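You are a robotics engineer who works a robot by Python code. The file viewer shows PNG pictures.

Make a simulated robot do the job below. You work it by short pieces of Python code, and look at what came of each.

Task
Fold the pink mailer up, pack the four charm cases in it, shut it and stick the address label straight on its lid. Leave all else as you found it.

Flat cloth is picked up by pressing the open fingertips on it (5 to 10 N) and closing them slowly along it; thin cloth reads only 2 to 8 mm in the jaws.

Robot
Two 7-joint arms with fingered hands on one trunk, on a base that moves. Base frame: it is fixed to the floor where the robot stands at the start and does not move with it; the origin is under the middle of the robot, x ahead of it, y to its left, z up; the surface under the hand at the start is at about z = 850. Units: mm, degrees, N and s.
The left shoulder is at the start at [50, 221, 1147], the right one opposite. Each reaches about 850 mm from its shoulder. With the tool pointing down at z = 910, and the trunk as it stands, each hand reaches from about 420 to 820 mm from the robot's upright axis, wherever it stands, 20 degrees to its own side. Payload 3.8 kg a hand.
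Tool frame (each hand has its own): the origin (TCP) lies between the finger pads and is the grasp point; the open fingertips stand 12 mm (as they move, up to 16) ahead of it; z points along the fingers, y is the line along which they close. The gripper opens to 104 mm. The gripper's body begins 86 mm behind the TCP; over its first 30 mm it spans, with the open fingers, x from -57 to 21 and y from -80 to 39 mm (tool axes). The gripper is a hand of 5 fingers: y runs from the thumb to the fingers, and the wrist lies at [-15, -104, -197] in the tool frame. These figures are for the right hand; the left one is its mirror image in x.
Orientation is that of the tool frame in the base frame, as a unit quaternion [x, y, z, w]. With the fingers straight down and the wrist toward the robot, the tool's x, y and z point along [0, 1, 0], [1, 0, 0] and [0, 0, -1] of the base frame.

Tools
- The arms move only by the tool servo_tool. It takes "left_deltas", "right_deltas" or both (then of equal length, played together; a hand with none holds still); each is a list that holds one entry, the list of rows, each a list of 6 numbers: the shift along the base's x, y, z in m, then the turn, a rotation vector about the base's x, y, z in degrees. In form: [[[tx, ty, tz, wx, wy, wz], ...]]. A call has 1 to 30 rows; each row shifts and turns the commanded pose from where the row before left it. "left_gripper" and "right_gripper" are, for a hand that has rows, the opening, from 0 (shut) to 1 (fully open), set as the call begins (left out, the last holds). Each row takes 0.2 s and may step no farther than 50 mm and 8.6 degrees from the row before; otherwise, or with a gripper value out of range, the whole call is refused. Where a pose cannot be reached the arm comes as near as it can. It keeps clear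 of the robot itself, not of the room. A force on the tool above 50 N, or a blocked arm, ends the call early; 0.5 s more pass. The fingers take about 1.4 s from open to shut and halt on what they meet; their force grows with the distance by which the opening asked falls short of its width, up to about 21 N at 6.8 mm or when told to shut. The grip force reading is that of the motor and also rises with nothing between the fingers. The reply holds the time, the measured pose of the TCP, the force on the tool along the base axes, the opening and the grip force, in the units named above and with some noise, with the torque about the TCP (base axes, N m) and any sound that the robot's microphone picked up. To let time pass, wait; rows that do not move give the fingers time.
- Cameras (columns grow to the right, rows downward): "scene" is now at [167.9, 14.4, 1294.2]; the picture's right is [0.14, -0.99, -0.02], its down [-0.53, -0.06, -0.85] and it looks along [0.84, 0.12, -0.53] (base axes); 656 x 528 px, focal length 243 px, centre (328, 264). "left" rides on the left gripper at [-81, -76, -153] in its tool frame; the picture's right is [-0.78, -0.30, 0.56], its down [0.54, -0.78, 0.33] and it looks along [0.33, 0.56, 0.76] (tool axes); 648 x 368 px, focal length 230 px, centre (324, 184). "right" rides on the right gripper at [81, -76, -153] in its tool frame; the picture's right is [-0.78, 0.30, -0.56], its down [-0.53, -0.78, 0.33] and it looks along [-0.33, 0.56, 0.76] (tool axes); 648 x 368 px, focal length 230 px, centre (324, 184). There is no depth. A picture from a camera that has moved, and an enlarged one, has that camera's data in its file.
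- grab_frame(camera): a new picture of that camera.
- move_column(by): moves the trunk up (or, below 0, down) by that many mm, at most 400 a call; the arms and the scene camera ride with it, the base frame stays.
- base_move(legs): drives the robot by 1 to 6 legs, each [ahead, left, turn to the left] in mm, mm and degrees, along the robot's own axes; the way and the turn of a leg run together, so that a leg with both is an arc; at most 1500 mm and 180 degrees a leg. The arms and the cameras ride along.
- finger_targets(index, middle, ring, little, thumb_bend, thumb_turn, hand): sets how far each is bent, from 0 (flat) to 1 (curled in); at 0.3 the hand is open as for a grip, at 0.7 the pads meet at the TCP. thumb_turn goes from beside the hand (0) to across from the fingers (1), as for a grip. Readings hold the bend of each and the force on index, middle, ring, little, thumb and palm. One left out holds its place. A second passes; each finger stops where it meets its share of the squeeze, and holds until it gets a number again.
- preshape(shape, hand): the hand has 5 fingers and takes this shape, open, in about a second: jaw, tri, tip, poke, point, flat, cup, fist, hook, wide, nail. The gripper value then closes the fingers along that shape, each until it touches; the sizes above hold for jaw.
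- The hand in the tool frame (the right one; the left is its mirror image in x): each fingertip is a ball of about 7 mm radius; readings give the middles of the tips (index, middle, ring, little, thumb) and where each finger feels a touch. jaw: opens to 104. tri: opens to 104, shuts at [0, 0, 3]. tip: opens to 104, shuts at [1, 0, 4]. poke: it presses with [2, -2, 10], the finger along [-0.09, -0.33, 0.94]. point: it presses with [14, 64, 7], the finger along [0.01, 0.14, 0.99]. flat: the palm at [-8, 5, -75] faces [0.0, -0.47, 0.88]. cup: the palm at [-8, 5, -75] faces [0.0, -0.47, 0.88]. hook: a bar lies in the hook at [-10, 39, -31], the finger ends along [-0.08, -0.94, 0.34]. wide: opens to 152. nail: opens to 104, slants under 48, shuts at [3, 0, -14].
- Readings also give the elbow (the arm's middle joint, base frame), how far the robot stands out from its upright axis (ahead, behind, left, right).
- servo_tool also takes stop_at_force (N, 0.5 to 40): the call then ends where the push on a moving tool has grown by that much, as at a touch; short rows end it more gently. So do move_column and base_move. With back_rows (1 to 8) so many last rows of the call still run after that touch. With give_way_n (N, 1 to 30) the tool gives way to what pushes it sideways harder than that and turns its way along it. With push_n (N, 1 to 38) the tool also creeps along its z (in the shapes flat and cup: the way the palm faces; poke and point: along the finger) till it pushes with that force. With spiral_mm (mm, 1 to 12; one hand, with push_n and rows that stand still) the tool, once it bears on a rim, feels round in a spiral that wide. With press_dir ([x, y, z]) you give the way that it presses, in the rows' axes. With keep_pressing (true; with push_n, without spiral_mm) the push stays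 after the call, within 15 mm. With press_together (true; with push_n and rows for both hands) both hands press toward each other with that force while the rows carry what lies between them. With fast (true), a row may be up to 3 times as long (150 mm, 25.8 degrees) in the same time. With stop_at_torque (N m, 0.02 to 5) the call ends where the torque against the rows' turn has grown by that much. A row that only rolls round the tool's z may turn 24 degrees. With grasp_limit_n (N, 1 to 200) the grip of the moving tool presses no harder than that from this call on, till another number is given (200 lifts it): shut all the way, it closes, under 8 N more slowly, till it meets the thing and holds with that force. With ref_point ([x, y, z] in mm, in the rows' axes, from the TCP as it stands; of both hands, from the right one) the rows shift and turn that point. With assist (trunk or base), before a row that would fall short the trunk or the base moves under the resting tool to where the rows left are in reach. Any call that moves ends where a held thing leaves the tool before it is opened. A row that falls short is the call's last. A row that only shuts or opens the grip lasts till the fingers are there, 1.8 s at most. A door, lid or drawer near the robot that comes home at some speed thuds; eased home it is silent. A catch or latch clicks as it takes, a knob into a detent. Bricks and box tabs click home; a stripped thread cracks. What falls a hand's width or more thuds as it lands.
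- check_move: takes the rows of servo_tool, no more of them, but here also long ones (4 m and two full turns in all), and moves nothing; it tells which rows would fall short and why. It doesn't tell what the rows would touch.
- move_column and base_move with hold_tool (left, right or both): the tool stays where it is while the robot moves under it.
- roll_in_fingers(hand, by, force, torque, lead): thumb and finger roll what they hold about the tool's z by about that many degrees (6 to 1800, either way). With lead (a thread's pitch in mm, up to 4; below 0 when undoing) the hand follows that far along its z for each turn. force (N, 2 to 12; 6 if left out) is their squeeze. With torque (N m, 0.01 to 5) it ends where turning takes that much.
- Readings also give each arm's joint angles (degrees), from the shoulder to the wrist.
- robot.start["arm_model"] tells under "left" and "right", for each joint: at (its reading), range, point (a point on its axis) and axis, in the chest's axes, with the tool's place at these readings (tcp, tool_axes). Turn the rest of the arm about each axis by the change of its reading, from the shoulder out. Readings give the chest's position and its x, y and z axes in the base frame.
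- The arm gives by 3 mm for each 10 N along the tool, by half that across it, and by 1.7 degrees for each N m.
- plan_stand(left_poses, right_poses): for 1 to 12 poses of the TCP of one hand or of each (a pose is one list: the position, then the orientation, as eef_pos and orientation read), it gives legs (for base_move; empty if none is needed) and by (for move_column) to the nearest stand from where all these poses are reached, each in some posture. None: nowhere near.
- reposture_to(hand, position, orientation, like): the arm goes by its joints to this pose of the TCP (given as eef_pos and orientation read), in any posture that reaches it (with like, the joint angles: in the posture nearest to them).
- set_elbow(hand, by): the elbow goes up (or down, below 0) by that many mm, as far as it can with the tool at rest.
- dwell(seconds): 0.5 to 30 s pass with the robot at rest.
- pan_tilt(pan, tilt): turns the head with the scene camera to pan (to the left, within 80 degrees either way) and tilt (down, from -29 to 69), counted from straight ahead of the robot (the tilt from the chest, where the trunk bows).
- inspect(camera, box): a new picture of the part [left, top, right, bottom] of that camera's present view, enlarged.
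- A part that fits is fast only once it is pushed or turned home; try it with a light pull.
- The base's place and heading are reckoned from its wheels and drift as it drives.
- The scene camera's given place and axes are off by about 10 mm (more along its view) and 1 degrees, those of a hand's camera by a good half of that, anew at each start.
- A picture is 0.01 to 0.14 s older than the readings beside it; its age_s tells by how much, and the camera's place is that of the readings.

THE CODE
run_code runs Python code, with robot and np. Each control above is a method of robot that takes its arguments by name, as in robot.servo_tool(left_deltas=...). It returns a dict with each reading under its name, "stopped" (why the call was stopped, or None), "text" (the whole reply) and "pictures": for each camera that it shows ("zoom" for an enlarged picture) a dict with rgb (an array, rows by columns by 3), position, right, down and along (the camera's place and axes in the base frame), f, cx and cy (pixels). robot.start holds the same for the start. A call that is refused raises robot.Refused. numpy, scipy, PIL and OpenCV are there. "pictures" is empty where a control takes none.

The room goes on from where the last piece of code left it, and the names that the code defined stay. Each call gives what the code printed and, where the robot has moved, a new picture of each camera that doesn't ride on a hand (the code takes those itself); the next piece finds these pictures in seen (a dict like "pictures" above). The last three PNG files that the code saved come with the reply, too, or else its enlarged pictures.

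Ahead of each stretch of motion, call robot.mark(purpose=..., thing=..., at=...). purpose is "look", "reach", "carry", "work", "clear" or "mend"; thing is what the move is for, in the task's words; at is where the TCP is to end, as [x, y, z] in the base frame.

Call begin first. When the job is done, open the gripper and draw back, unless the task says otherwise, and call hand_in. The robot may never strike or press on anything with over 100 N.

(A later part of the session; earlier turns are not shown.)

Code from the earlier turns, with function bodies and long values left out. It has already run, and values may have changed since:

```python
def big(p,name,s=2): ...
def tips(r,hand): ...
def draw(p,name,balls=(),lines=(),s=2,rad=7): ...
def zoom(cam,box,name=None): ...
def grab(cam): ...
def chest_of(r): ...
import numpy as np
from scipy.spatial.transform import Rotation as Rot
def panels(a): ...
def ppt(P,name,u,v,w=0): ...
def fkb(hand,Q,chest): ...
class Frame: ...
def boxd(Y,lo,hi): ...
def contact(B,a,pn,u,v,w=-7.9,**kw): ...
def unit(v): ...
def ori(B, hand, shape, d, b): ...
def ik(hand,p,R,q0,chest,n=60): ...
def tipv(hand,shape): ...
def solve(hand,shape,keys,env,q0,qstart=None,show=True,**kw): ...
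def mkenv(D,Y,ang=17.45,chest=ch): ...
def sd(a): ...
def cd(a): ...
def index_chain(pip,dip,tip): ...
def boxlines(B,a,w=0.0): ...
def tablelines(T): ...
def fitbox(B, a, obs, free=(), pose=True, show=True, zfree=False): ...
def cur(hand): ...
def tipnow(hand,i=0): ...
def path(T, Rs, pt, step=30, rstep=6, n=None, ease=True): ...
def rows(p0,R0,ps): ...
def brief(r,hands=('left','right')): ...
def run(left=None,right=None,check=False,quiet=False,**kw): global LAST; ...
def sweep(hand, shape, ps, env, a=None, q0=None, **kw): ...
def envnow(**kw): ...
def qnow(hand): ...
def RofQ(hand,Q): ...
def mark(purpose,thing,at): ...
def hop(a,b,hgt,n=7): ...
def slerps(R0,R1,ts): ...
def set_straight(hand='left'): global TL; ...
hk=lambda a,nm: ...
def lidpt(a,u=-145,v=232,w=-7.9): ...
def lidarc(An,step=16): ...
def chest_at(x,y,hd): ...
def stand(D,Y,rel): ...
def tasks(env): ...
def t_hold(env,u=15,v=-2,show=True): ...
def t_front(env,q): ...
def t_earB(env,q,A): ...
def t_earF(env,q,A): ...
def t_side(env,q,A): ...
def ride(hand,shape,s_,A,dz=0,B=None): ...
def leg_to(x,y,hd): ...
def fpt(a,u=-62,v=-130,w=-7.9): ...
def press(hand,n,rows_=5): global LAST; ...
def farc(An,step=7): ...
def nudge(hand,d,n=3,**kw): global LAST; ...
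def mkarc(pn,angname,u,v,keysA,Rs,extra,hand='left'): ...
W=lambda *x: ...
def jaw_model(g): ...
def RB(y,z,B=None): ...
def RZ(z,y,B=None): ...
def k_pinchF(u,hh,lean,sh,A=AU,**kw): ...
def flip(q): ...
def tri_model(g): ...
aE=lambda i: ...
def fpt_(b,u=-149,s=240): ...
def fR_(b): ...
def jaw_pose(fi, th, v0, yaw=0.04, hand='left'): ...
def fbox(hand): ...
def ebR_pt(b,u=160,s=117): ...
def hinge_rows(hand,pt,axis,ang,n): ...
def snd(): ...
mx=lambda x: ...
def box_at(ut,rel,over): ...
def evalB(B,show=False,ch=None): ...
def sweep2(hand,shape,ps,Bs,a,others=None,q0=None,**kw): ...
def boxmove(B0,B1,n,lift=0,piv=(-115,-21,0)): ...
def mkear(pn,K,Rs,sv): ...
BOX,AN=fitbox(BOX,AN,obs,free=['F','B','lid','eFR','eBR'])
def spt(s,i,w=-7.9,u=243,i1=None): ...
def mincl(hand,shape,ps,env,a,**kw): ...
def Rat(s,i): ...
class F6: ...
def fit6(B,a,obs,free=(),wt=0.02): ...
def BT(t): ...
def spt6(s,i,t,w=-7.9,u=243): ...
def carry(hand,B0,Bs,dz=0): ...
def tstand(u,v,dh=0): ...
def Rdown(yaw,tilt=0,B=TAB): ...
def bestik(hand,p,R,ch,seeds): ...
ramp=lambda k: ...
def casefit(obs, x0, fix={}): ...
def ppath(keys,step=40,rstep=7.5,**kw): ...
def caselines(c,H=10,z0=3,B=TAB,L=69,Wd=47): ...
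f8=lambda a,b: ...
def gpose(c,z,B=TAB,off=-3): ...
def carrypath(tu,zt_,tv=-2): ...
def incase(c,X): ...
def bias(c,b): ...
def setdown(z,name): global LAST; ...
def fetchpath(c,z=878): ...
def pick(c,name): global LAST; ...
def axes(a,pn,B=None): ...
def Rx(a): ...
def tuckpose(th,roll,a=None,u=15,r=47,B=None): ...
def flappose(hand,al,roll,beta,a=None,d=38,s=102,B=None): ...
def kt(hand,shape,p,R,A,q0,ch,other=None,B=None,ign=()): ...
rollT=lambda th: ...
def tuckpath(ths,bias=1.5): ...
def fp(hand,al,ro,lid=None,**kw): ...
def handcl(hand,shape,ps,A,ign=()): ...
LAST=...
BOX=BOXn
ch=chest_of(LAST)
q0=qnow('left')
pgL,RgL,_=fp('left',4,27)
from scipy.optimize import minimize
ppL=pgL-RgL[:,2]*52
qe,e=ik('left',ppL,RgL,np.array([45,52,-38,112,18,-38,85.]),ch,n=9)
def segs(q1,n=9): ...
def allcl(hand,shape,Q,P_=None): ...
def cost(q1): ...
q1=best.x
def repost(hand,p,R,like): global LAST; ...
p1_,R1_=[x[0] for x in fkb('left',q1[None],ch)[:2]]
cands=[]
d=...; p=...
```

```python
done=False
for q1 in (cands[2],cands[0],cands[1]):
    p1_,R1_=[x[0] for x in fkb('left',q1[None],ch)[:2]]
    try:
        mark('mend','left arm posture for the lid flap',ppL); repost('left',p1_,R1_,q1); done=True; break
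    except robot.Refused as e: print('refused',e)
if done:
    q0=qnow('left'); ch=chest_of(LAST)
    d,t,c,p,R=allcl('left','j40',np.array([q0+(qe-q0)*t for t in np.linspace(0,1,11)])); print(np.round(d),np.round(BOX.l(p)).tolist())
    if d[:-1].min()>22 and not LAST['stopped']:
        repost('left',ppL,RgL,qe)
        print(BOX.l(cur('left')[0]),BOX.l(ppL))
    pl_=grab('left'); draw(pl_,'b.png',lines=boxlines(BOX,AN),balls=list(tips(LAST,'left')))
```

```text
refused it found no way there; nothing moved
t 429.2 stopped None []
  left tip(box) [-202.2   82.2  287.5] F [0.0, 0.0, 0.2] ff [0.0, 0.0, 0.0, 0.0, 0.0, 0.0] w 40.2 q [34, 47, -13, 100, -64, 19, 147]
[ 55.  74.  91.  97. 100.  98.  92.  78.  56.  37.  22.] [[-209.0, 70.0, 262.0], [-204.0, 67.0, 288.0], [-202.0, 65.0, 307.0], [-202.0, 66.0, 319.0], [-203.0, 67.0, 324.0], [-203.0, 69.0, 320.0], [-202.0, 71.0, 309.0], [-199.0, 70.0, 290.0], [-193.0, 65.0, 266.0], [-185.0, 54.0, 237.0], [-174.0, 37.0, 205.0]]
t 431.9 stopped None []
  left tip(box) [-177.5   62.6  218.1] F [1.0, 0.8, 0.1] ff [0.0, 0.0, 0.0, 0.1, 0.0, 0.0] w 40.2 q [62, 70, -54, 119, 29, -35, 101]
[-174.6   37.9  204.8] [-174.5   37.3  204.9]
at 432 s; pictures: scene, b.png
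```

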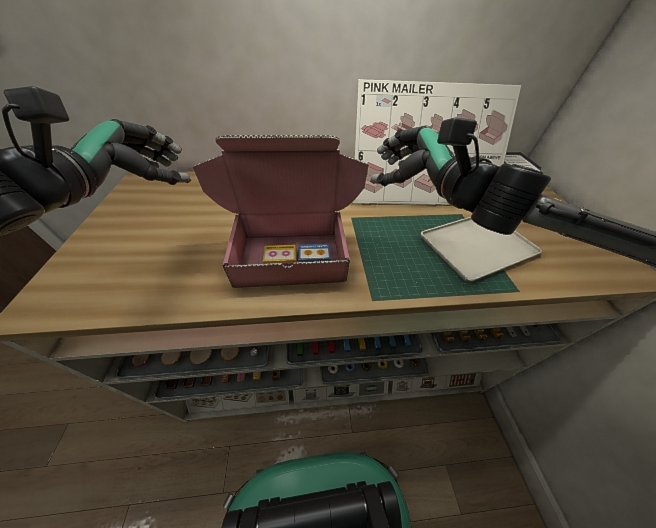

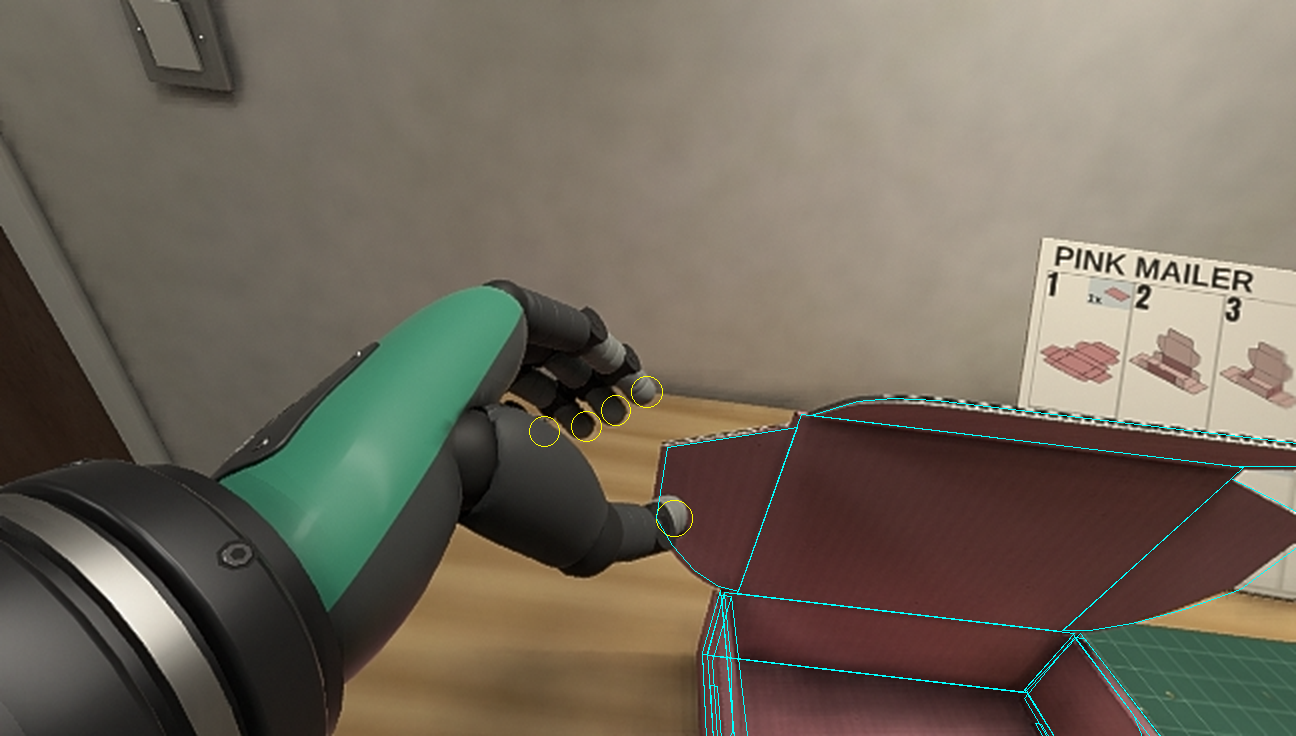

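```python
AN.update(fL=2,fR=1)
gL=fp('left',2,28)[:2]; gR=fp('right',2,28)[:2]
aL=ppath([cur('left'),gL],n=5); aR=ppath([cur('right'),gR],n=5)
print(handcl('left','j40',aL,AN),handcl('right','j40',aR,AN),handcl('right','j30',aR[-2:],AN))
fold=[(30,15,5),(60,-8,5),(96,-30,5),(96,-30,22),(96,-30,37)]
print(robot.check_move(left_deltas=[rows(*cur('left'),aL+[fp('left',*k)[:2] for k in fold])],right_deltas=[rows(*cur('right'),aR+[fp('right',*k)[:2] for k in fold])])['text'][:400])
mark('reach','lid flaps',gR[0])
run(left=aL,right=aR,quiet=True)
LAST=robot.servo_tool(left_deltas=[[[0.]*6]],right_deltas=[[[0.]*6]],left_gripper=0.0,right_gripper=0.0); brief(LAST)
print(fbox('left'),fbox('right'),BOX.l(cur('left')[0]),BOX.l(cur('right')[0]))
pl_=grab('left'); draw(pl_,'b.png',lines=boxlines(BOX,AN),balls=list(tips(LAST,'left')))
z1=zoom('scene',[170,100,410,300]); draw(z1,'c.png',lines=boxlines(BOX,AN))
pr_=grab('right'); draw(pr_,'a.png',lines=boxlines(BOX,AN),balls=list(tips(LAST,'right')))
```

```text
[('fL', (5.0, 3)), ('lid', (26.8, 4)), ('tuck', (50.4, 4)), ('sL', (82.6, 4)), ('tL', (82.6, 4))] [('fR', (3.8, 3)), ('lid', (26.8, 4)), ('tuck', (50.4, 4)), ('sR', (82.6, 4)), ('tR', (82.6, 4))] [('fR', (0.1, 0)), ('lid', (25.5, 1)), ('tuck', (48.6, 1)), ('sR', (85.2, 1)), ('tR', (85.2, 1))]
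every row is in reach
left fingertips at the last pose, as now bent (base frame): [[499.0, 351.0, 985.0], [496.0, 349.0, 968.0], [490.0, 349.0, 951.0], [477.0, 355.0, 938.0], [479.0, 297.0, 986.0]]
right fingertips at the last pose, as now bent (base frame): [[529.0, 100.0, 984.0], [526.0, 100.0, 967.0], [520.0, 98.0, 952.0], [508.0, 92.0, 938.0], [496.0, 149.0, 986.0]]
t 435.7 stopped None [('left_touch', [[-12.8, -0.9, 3.1], [10.6, 0.0, 0.8], [27.4, 0.4, -0.7], None, [-2.4, -5.1, 5.8]]), ('right_touch', [[5.7, -0.2, 1.2], [-11.2, 0.3, 3.6], [-27.0, 2.0, 0.0], None, [0.3, -3.8, 4.6]])]
  left tip(box) [-131.3   69.8  182.1] F [-0.2, 1.1, -0.6] ff [16.4, 3.1, 3.1, 0.0, 22.7, 0.0] w 0.0 q [61, 60, -56, 113, 23, -35, 100]
  right tip(box) [140.1  71.5 177.9] F [-0.1, -0.5, -0.3] ff [4.0, 4.1, 1.5, 0.0, 9.8, 0.0] w 0.7 q [69, 62, -66, 118, 12, -43, 115]
  extra: ['left_mean force: [-0.15, 0.36, 0.1]', 'left_touch: [[-12.8, -0.9, 3.1], [10.6, 0.0, 0.8], [27.4, 0.4, -0.7], -, [-2.4, -5.1, 5.8]]', 'right_mean force: [0.12, -0.28, 0.17]', 'right_touch: [[5.7, -0.2, 1.2], [-11.2, 0.3, 3.6], [-27.0, 2.0, 0.0], -, [0.3, -3.8, 4.6]]', "left joints allow a turn about the tool's z of: [350.0, -130.0]", "right joints allow a turn about the tool's z of: [120.0, -350.0]"]
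[-0.4 -0.1  0.1] [0.3 0.1 0.2] [-142.5   65.8  173.6] [144.9  65.6 174.1]
at 436 s; pictures: scene, b.png, c.png, a.png
```

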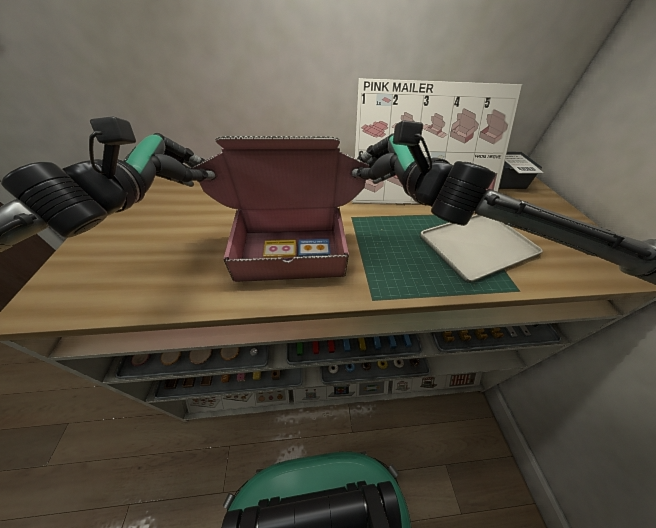

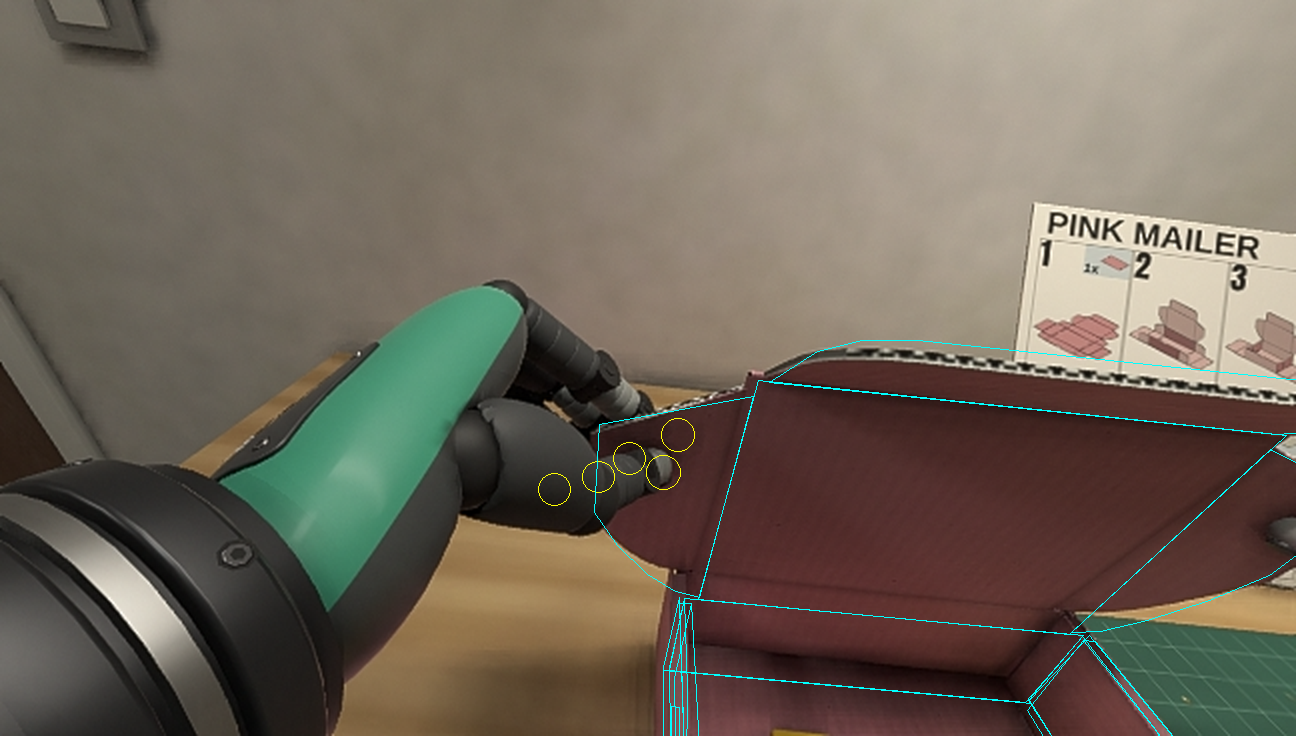

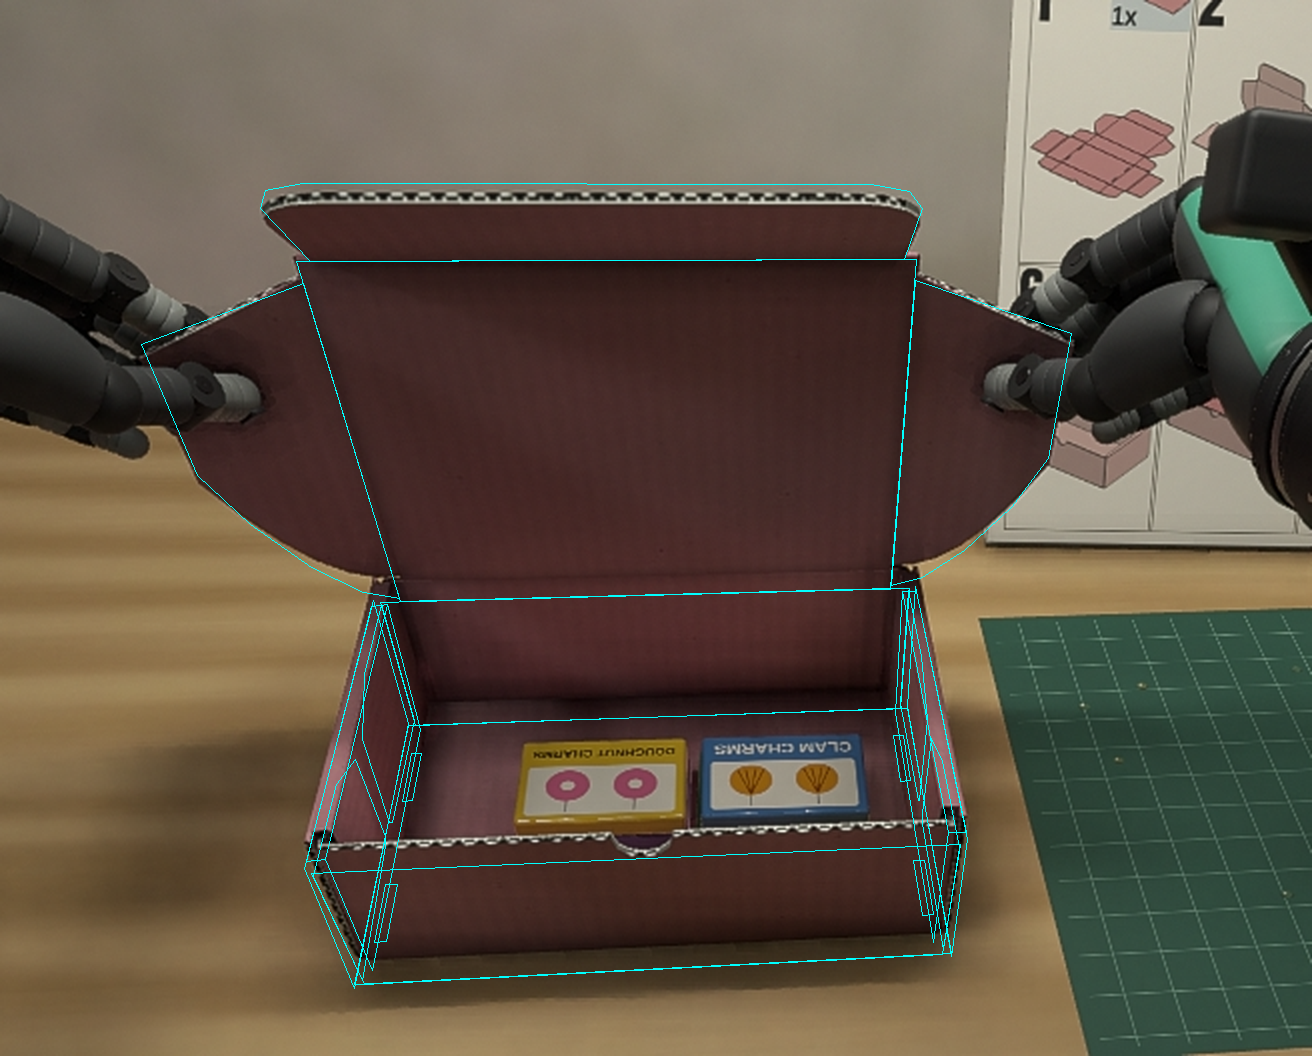

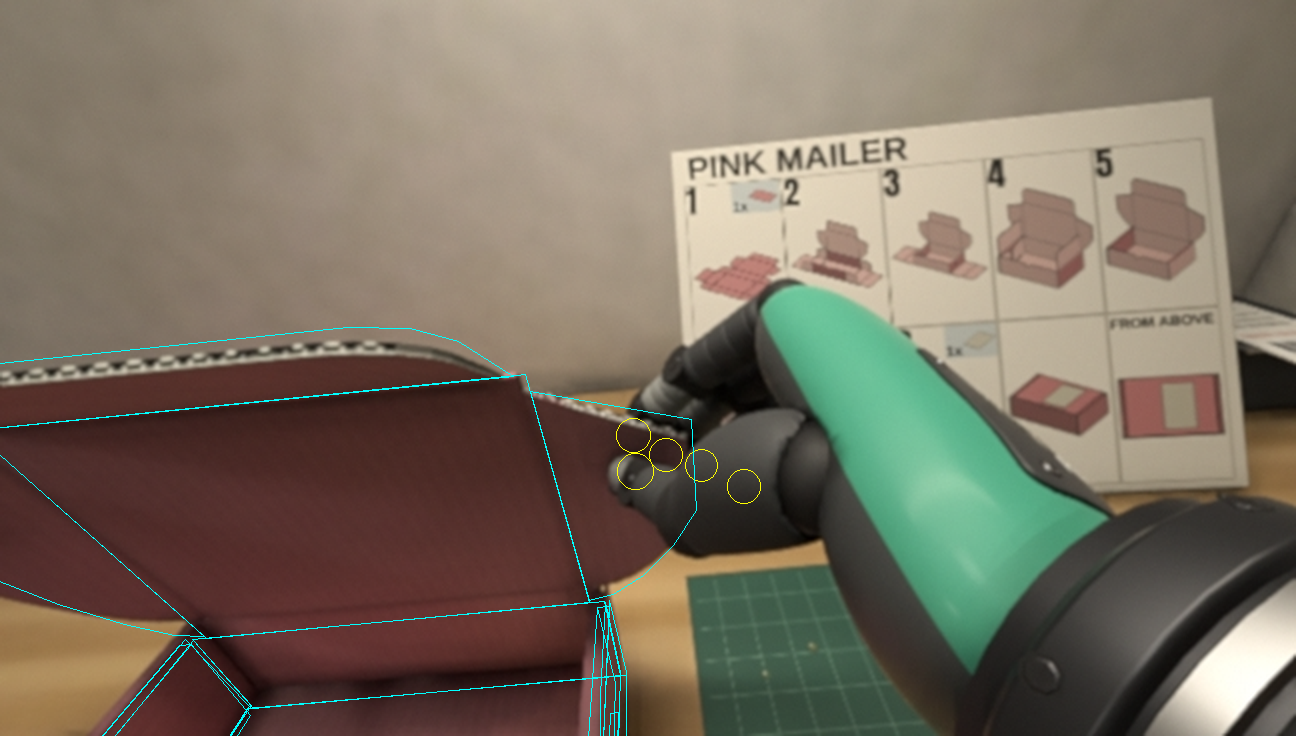

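```python
obs=[(z1,146,352,'fL',-164,260,0),(z1,1069,343,'fR',164,260,0),(pl_,594,432,'fL',-164,260,0),(pr_,688,436,'fR',164,260,0),
(z1,294,258,'lid',-104.5,287.5,0),(z1,918,256,'lid',104.5,287.5,0),(pl_,750,372,'lid',-104.5,287.5,0),(pr_,516,372,'lid',104.5,287.5,0),(z1,305,196,'tuck',-82,351,0),(z1,877,196,'tuck',82,351,0),
(z1,321,847,'F',-112.5,-143,0),(z1,953,822,'F',112.5,-143,0),(z1,361,960,'base',-116,-75,0),(z1,950,933,'base',116,-75,0),(pl_,678,572,'B',-112.5,142,0),(pl_,1063,609,'B',112.5,142,0),(pr_,603,588,'B',112.5,142,0),(z1,380,579,'B',-112.5,142,0),(z1,908,568,'B',112.5,142,0)]
B6,A2=fit6(BOX,{**AN,'lid':12,'fL':10,'fR':10},obs,free=['lid','tuck','fL','fR'])
P=panels(A2)
for hd,pn in (('left','fL'),('right','fR')):
    T=np.linalg.inv(P[pn][1]); print([np.round((T@np.r_[B6.l(t),1])[:3],1).tolist() for t in tips(LAST,hd)])
draw(z1,'c.png',lines=boxlines(B6,A2))
```

```text
shift [-0.9 14.6  0.2] rot(u,v,w) [1.1 0.1 0.1] {'lid': 8.3, 'tuck': 44.6, 'fL': 10.3, 'fR': 12.6} res [2.5 1.4 1.9 0.9 0.3 1.3 3.  3.3 0.6 2.1 1.  0.8 0.8 2.8 3.1 1.5 5.9 1.1 2. ]
[[-130.7, 255.8, -1.4], [-149.9, 239.7, -3.7], [-162.8, 228.7, -3.4], [-182.0, 225.7, 0.3], [-137.2, 245.0, 9.4]]
[[140.6, 252.0, -5.1], [153.1, 240.0, -6.8], [167.8, 232.3, -9.0], [185.9, 228.6, -2.5], [143.4, 244.9, 7.6]]
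at 436 s; pictures: c.png
```

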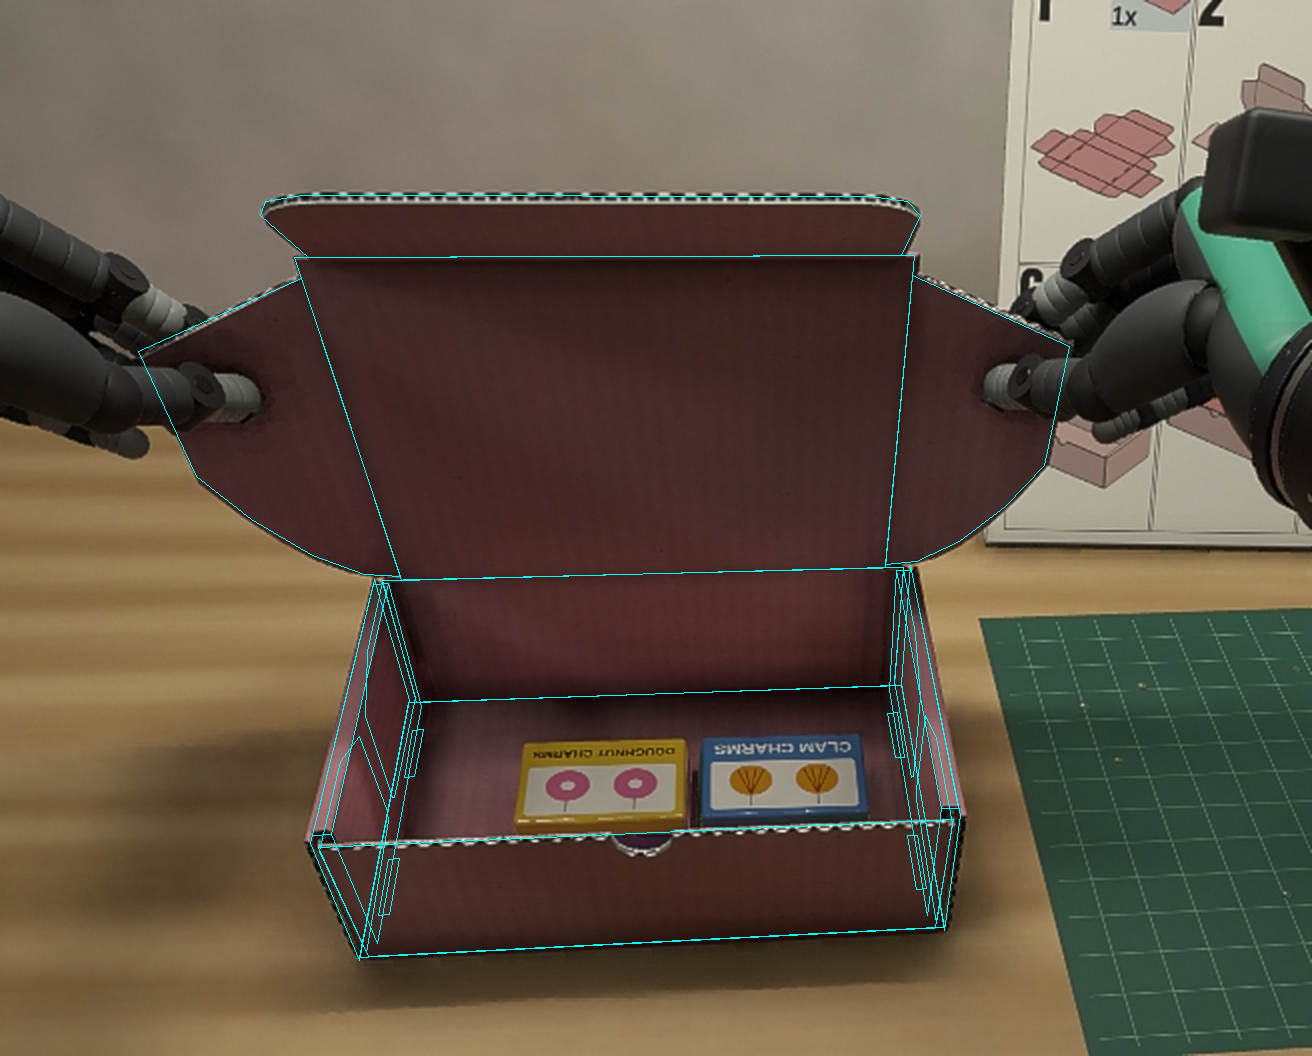

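```python
BOX=Frame((B6.o[0],B6.o[1],850.9),BOX.ang+0.1); AN.update(lid=9,tuck=44.6,fL=10.3,fR=12.6)
def flapframe(hand,a,B=None):
    B=B or BOX; pn='fR' if hand=='right' else 'fL'; return B.w(ppt(panels(a),pn,0,0,0)),axes(a,pn,B)
REL={}
for hd in ('left','right'):
    o,E=flapframe(hd,AN); p,R=cur(hd); REL[hd]=(E.T@(p+R@[0,0,3.5]-o),E.T@R)
print(REL['left'][0],REL['right'][0])
def fpose(hd,al,droll,lid,bias,B=None):
    B=B or BOX; o,E=flapframe(hd,{**AN,'fL':al,'fR':al,'lid':lid},B); R=E@REL[hd][1]@Rx(-droll)
    return o+E@REL[hd][0]-R@[0,0,3.5]+B.R[:,0]*bias*(1 if hd=='left' else -1),R
drl=lambda al:np.interp(al,[12,30,60,96],[0,-4,-24,-48]); bs=lambda al:np.interp(al,[12,20,50,96],[1.5,4,3.5,3])
als=[14,18,23,29,35,41,47,52,55]
fL_=[fpose('left',a,drl(a),9,bs(a)) for a in als]; fR_=[fpose('right',a,drl(a),9,bs(a)) for a in als]
run(left=fL_,right=fR_,check=True)
mark('work','lid flaps',fpose('right',96,-48,9,3)[0])
run(left=fL_,right=fR_,stop_at_force=22)
print(fbox('left'),fbox('right'),BOX.l(cur('left')[0]),BOX.l(fL_[-1][0]),BOX.l(cur('right')[0]),BOX.l(fR_[-1][0]))
A1={**AN,'fL':55,'fR':55}
pl_=grab('left'); draw(pl_,'b.png',lines=boxlines(BOX,A1),balls=list(tips(LAST,'left')))
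z1=zoom('scene',[170,100,410,300]); draw(z1,'c.png',lines=boxlines(BOX,A1))
pr_=grab('right'); draw(pr_,'a.png',lines=boxlines(BOX,A1),balls=list(tips(LAST,'right')))
```

```text
[-140.4  247.6    2.3] [144.9 248.2   0.6]
rows 9 max step {'left': (np.float64(3.9), np.float64(5.2)), 'right': (np.float64(4.4), np.float64(5.2))}
['every row is in reach']
t 438.6 stopped None [('left_touch', [[-6.9, 3.5, 4.6], [11.1, 0.3, 2.6], [25.3, -2.7, -0.3], None, [-0.1, -1.6, 2.3]]), ('right_touch', [[8.5, -0.3, 3.4], [-11.0, -1.1, 4.0], [-26.8, -2.2, -0.9], None, [-0.1, -3.5, 2.5]])]
  left tip(box) [-126.3   38.2  174. ] F [-0.1, 5.6, -0.2] ff [17.2, 3.5, 2.5, 0.0, 18.6, 0.0] w 0.0 q [59, 45, -51, 120, 13, -81, 121]
  right tip(box) [124.2  33.6 175.3] F [-0.7, -5.7, 0.2] ff [12.9, 7.8, 1.5, 0.0, 18.5, 0.0] w 0.1 q [69, 46, -63, 121, 13, -87, 130]
  extra: ['left_touch: [[-6.9, 3.5, 4.6], [11.1, 0.3, 2.6], [25.3, -2.7, -0.3], -, [-0.1, -1.6, 2.3]]', 'right_touch: [[8.5, -0.3, 3.4], [-11.0, -1.1, 4.0], [-26.8, -2.2, -0.9], -, [-0.1, -3.5, 2.5]]', "left joints allow a turn about the tool's z of: [360.0, -80.0]", "right joints allow a turn about the tool's z of: [70.0, -360.0]"]
[-5.6  0.6 -0.2] [ 5.6 -1.4  0.2] [-127.    28.8  172. ] [-121.2   29.3  170.8] [126.5  25.3 169.5] [125.3  26.6 171.1]
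at 439 s; pictures: scene, b.png, c.png, a.png
```

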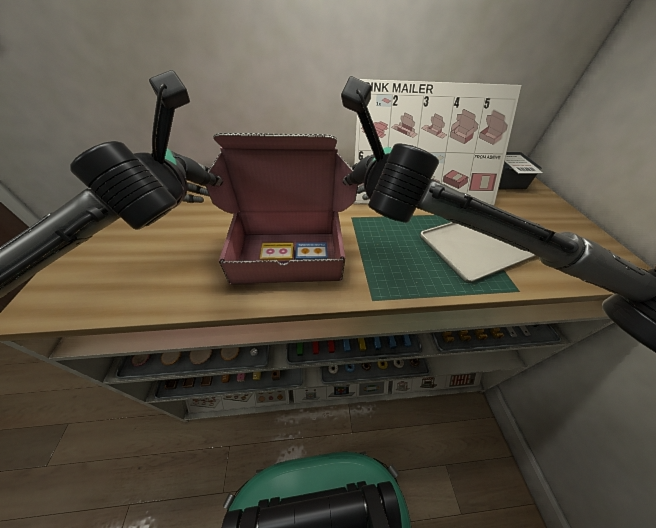

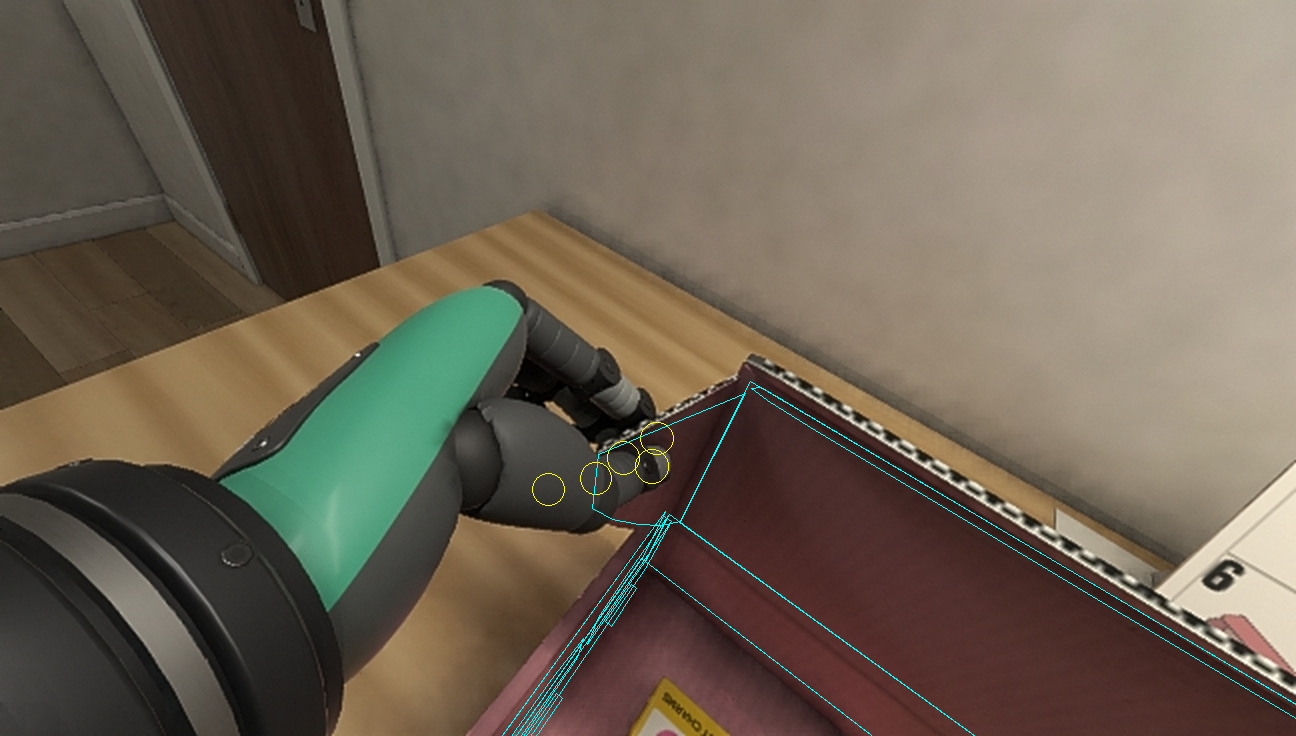

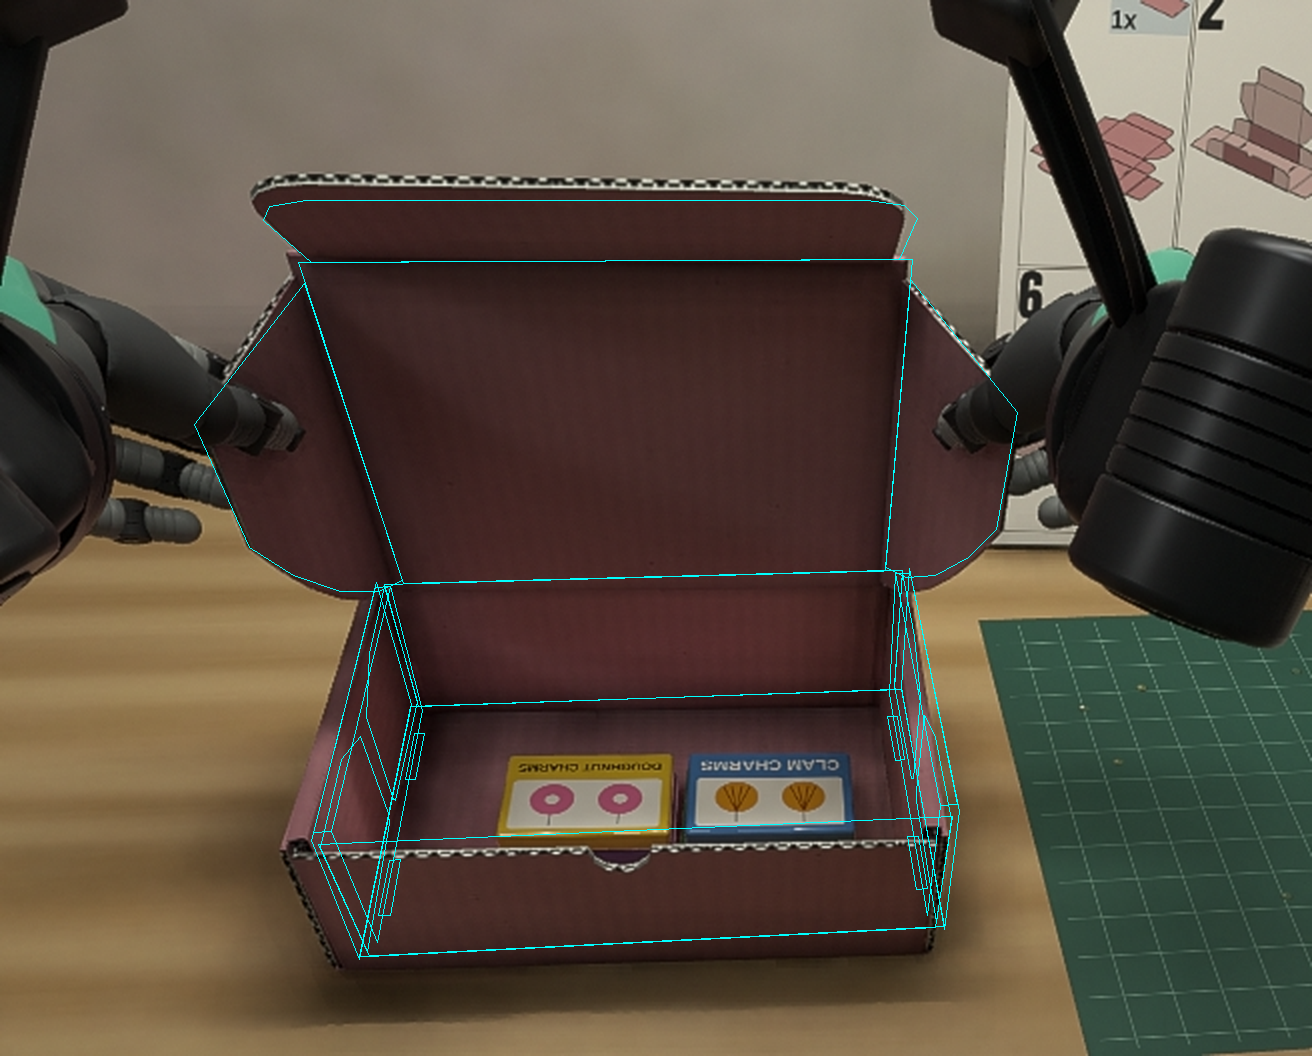

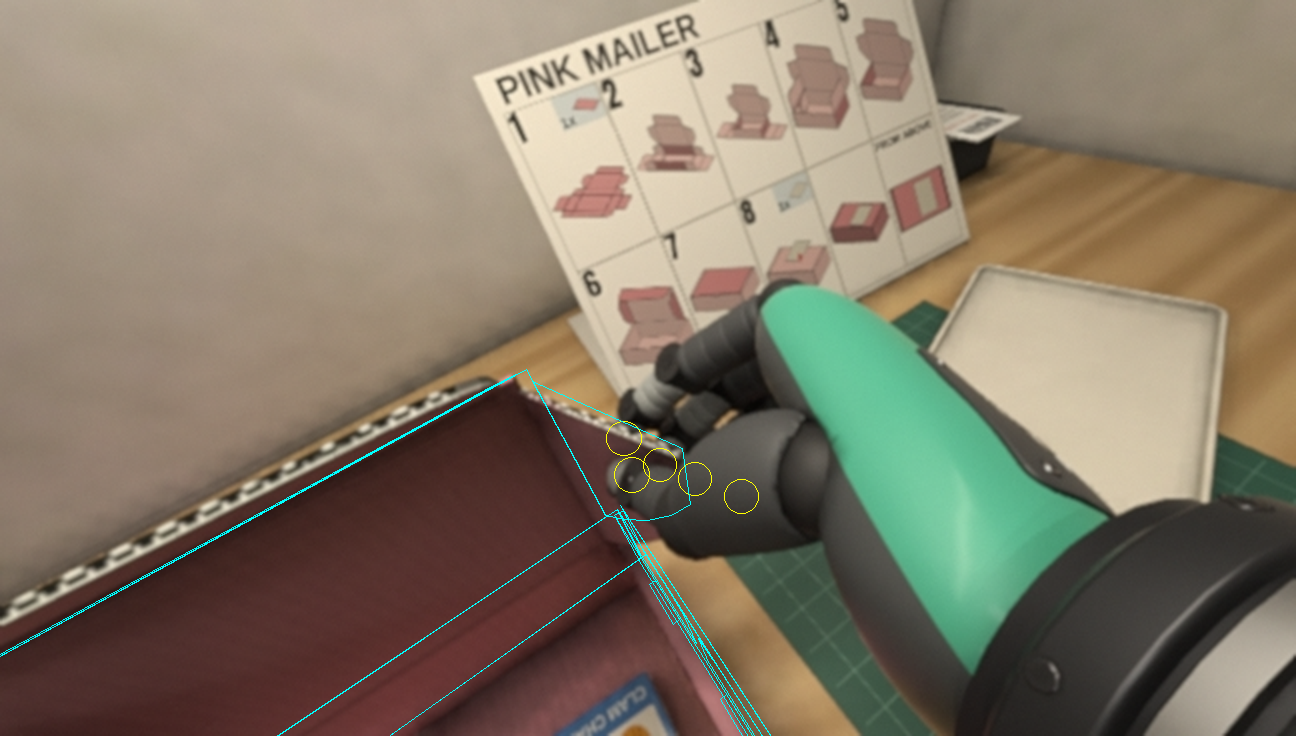

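```python
als=[61,67,73,79,85,91,96]
gL_=[fpose('left',a,drl(a),9,bs(a)+1) for a in als]; gR_=[fpose('right',a,drl(a),9,bs(a)+1) for a in als]
LAST=robot.servo_tool(left_deltas=[rows(*fL_[-1],gL_)],right_deltas=[rows(*fR_[-1],gR_)],stop_at_force=12); brief(LAST)
print(fbox('left'),fbox('right'),BOX.l(cur('left')[0]),BOX.l(gL_[-1][0]),BOX.l(cur('right')[0]),BOX.l(gR_[-1][0]))
A1={**AN,'fL':95,'fR':95}
pl_=grab('left'); big(pl_,'b.png')
z1=zoom('scene',[170,100,410,300]); big(z1,'c.png')
pr_=grab('right'); big(pr_,'a.png')
```

```text
t 440.7 stopped None [('left_touch', [[-7.2, 4.6, 6.4], [13.8, 5.0, 10.7], [30.1, 2.5, 4.4], None, [-0.4, -11.3, -18.8]]), ('right_touch', [[4.5, 2.7, 4.5], [-6.3, 6.7, 11.0], [-28.9, 2.4, 4.4], None, [-0.5, -12.0, -20.6]])]
  left tip(box) [-109.5   33.5  172.5] F [-1.5, 13.1, -0.6] ff [20.4, 11.4, 7.4, 0.0, 26.6, 0.0] w 0.0 q [60, 31, -48, 115, 12, -100, 142]
  right tip(box) [110.1  27.3 168.7] F [2.0, -12.8, 0.6] ff [14.1, 17.8, 5.8, 0.1, 24.6, 0.0] w 1.8 q [67, 32, -58, 116, 15, -104, 151]
  extra: ['left_touch: [[-7.2, 4.6, 6.4], [13.8, 5.0, 10.7], [30.1, 2.5, 4.4], -, [-0.4, -11.3, -18.8]]', 'right_touch: [[4.5, 2.7, 4.5], [-6.3, 6.7, 11.0], [-28.9, 2.4, 4.4], -, [-0.5, -12.0, -20.6]]', "left joints allow a turn about the tool's z of: [360.0, -50.0]", "right joints allow a turn about the tool's z of: [40.0, -360.0]"]
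[-13.2   0.1  -0.6] [12.9  0.5  0.6] [-105.    23.6  171.1] [-95.9  24.3 169.9] [104.9  20.7 168.5] [ 97.3  19.6 169.9]
at 441 s; pictures: scene, b.png, c.png, a.png
```

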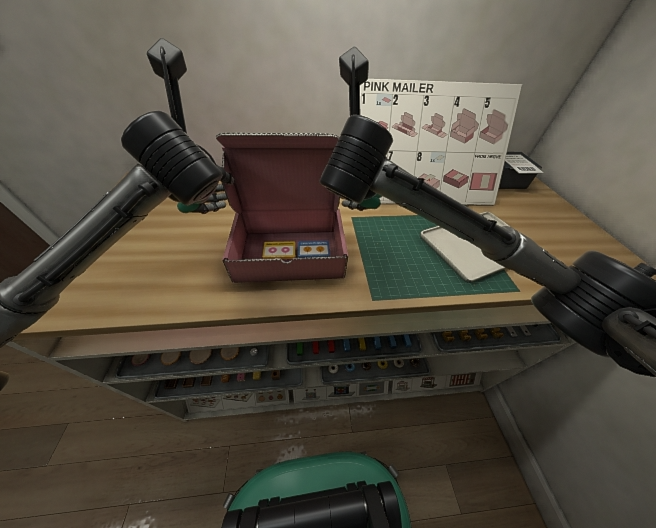

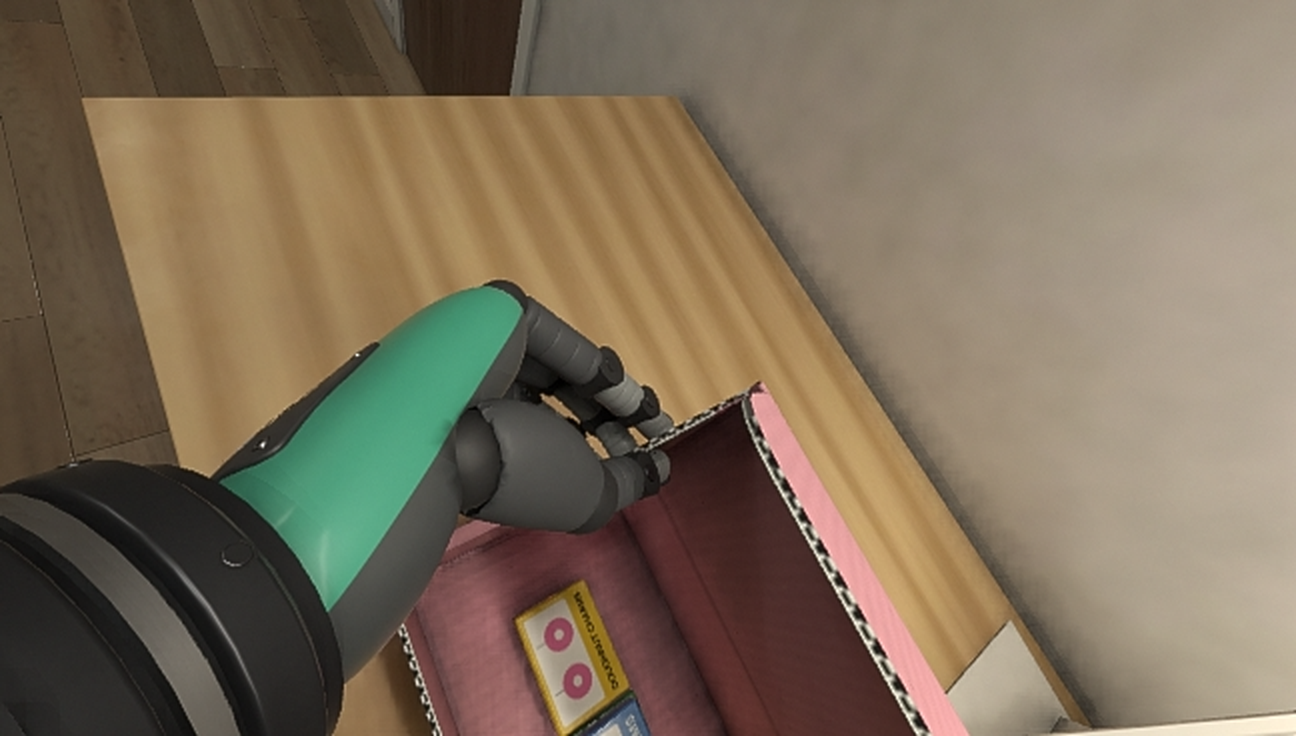

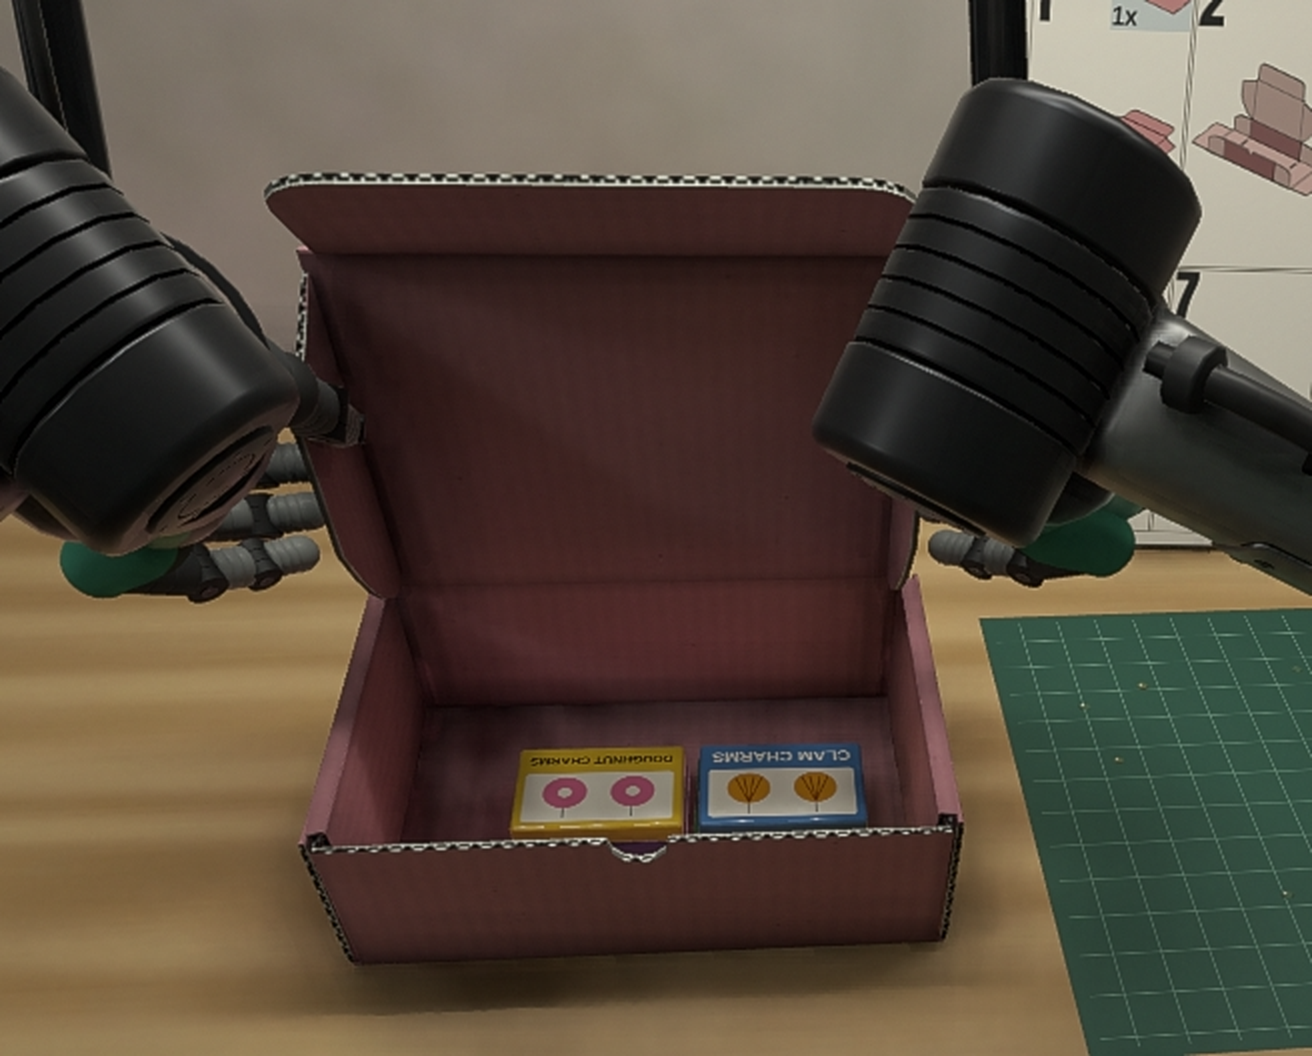

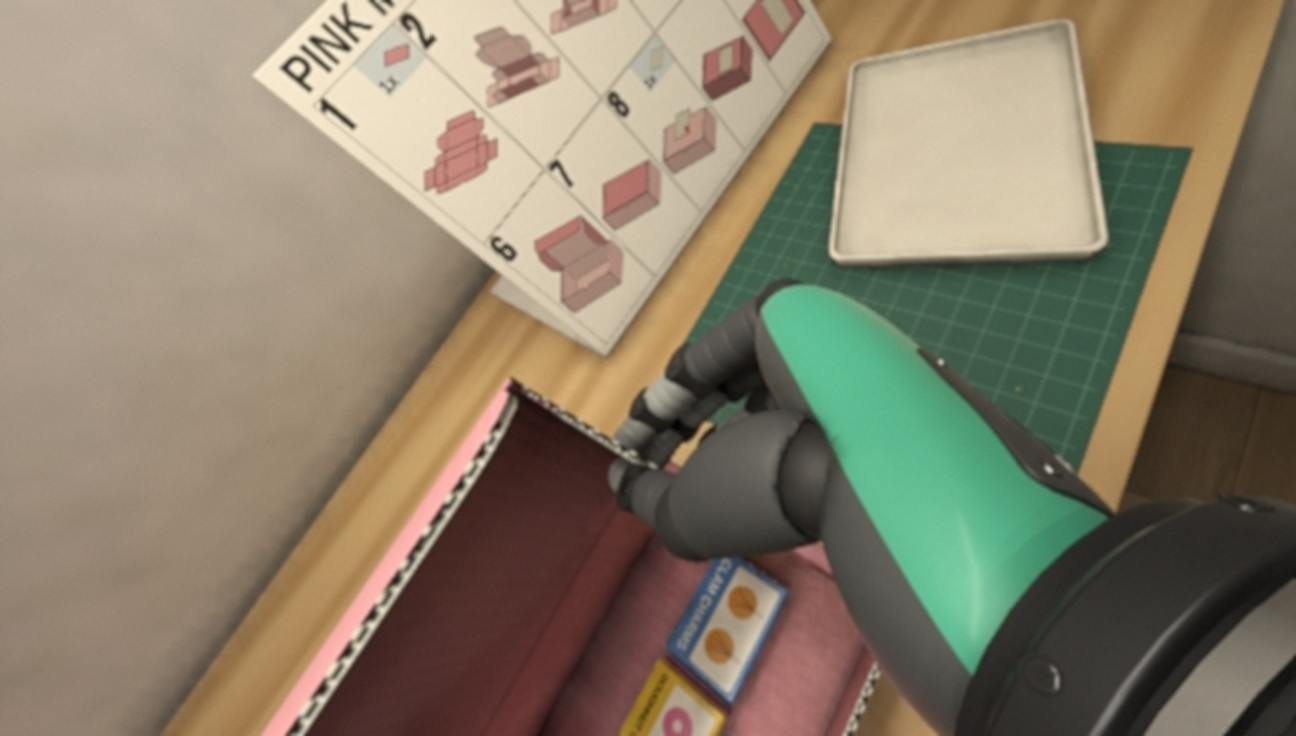

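```python
obs=[(z1,297,248,'lid',-104.5,287.5,0),(pl_,762,383,'lid',-104.5,287.5,0),(pr_,511,378,'lid',104.5,287.5,0),(z1,305,177,'tuck',-82,351,0),(z1,877,181,'tuck',82,351,0),
(z1,313,848,'F',-112.5,-143,0),(z1,952,828,'F',112.5,-143,0),(z1,355,963,'base',-116,-75,0),(z1,946,939,'base',116,-75,0),(z1,916,576,'sR',185,75.5,0),(z1,398,584,'lid',-104.5,142,0),(z1,888,577,'lid',104.5,142,0),(z1,430,706,'base',-108.6,73,.85),(z1,885,696,'base',108.6,73,.85),
(z1,337,547,'fL',-164,207,0),(pl_,642,450,'fL',-164,260,0),(pr_,658,468,'fR',164,260,0),(z1,921,535,'fR',164,207,0),(z1,372,596,'fL',-135,162,0),(z1,903,588,'fR',135,162,0)]
B6,A2=fit6(BOX,{**AN,'lid':6,'fL':88,'fR':88},obs,free=['lid','tuck','fL','fR'])
P=panels(A2)
for hd,pn in (('left','fL'),('right','fR')):
    T=np.linalg.inv(P[pn][1]); print([np.round((T@np.r_[B6.l(t),1])[:3],1).tolist() for t in tips(LAST,hd)])
draw(z1,'c.png',lines=boxlines(B6,A2))
```

```text
shift [-0.3 -4.5  0.2] rot(u,v,w) [ 0.1 -0.2 -1. ] {'lid': 4.3, 'tuck': 48.2, 'fL': 87.8, 'fR': 88.4} res [1.8 3.9 1.7 0.4 4.  0.7 0.6 0.5 1.1 1.4 2.6 0.5 1.7 2.7 2.5 9.6 2.5 1.8 2.4 1.9]
[[-138.8, 248.4, -3.4], [-150.4, 234.4, -4.9], [-165.0, 224.4, -3.2], [-184.3, 220.4, -3.1], [-148.2, 248.0, 9.0]]
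[[141.4, 244.1, -4.8], [148.3, 231.0, -4.8], [164.6, 222.0, -4.4], [184.6, 218.8, -5.9], [149.1, 245.9, 9.2]]
at 441 s; pictures: c.png
```

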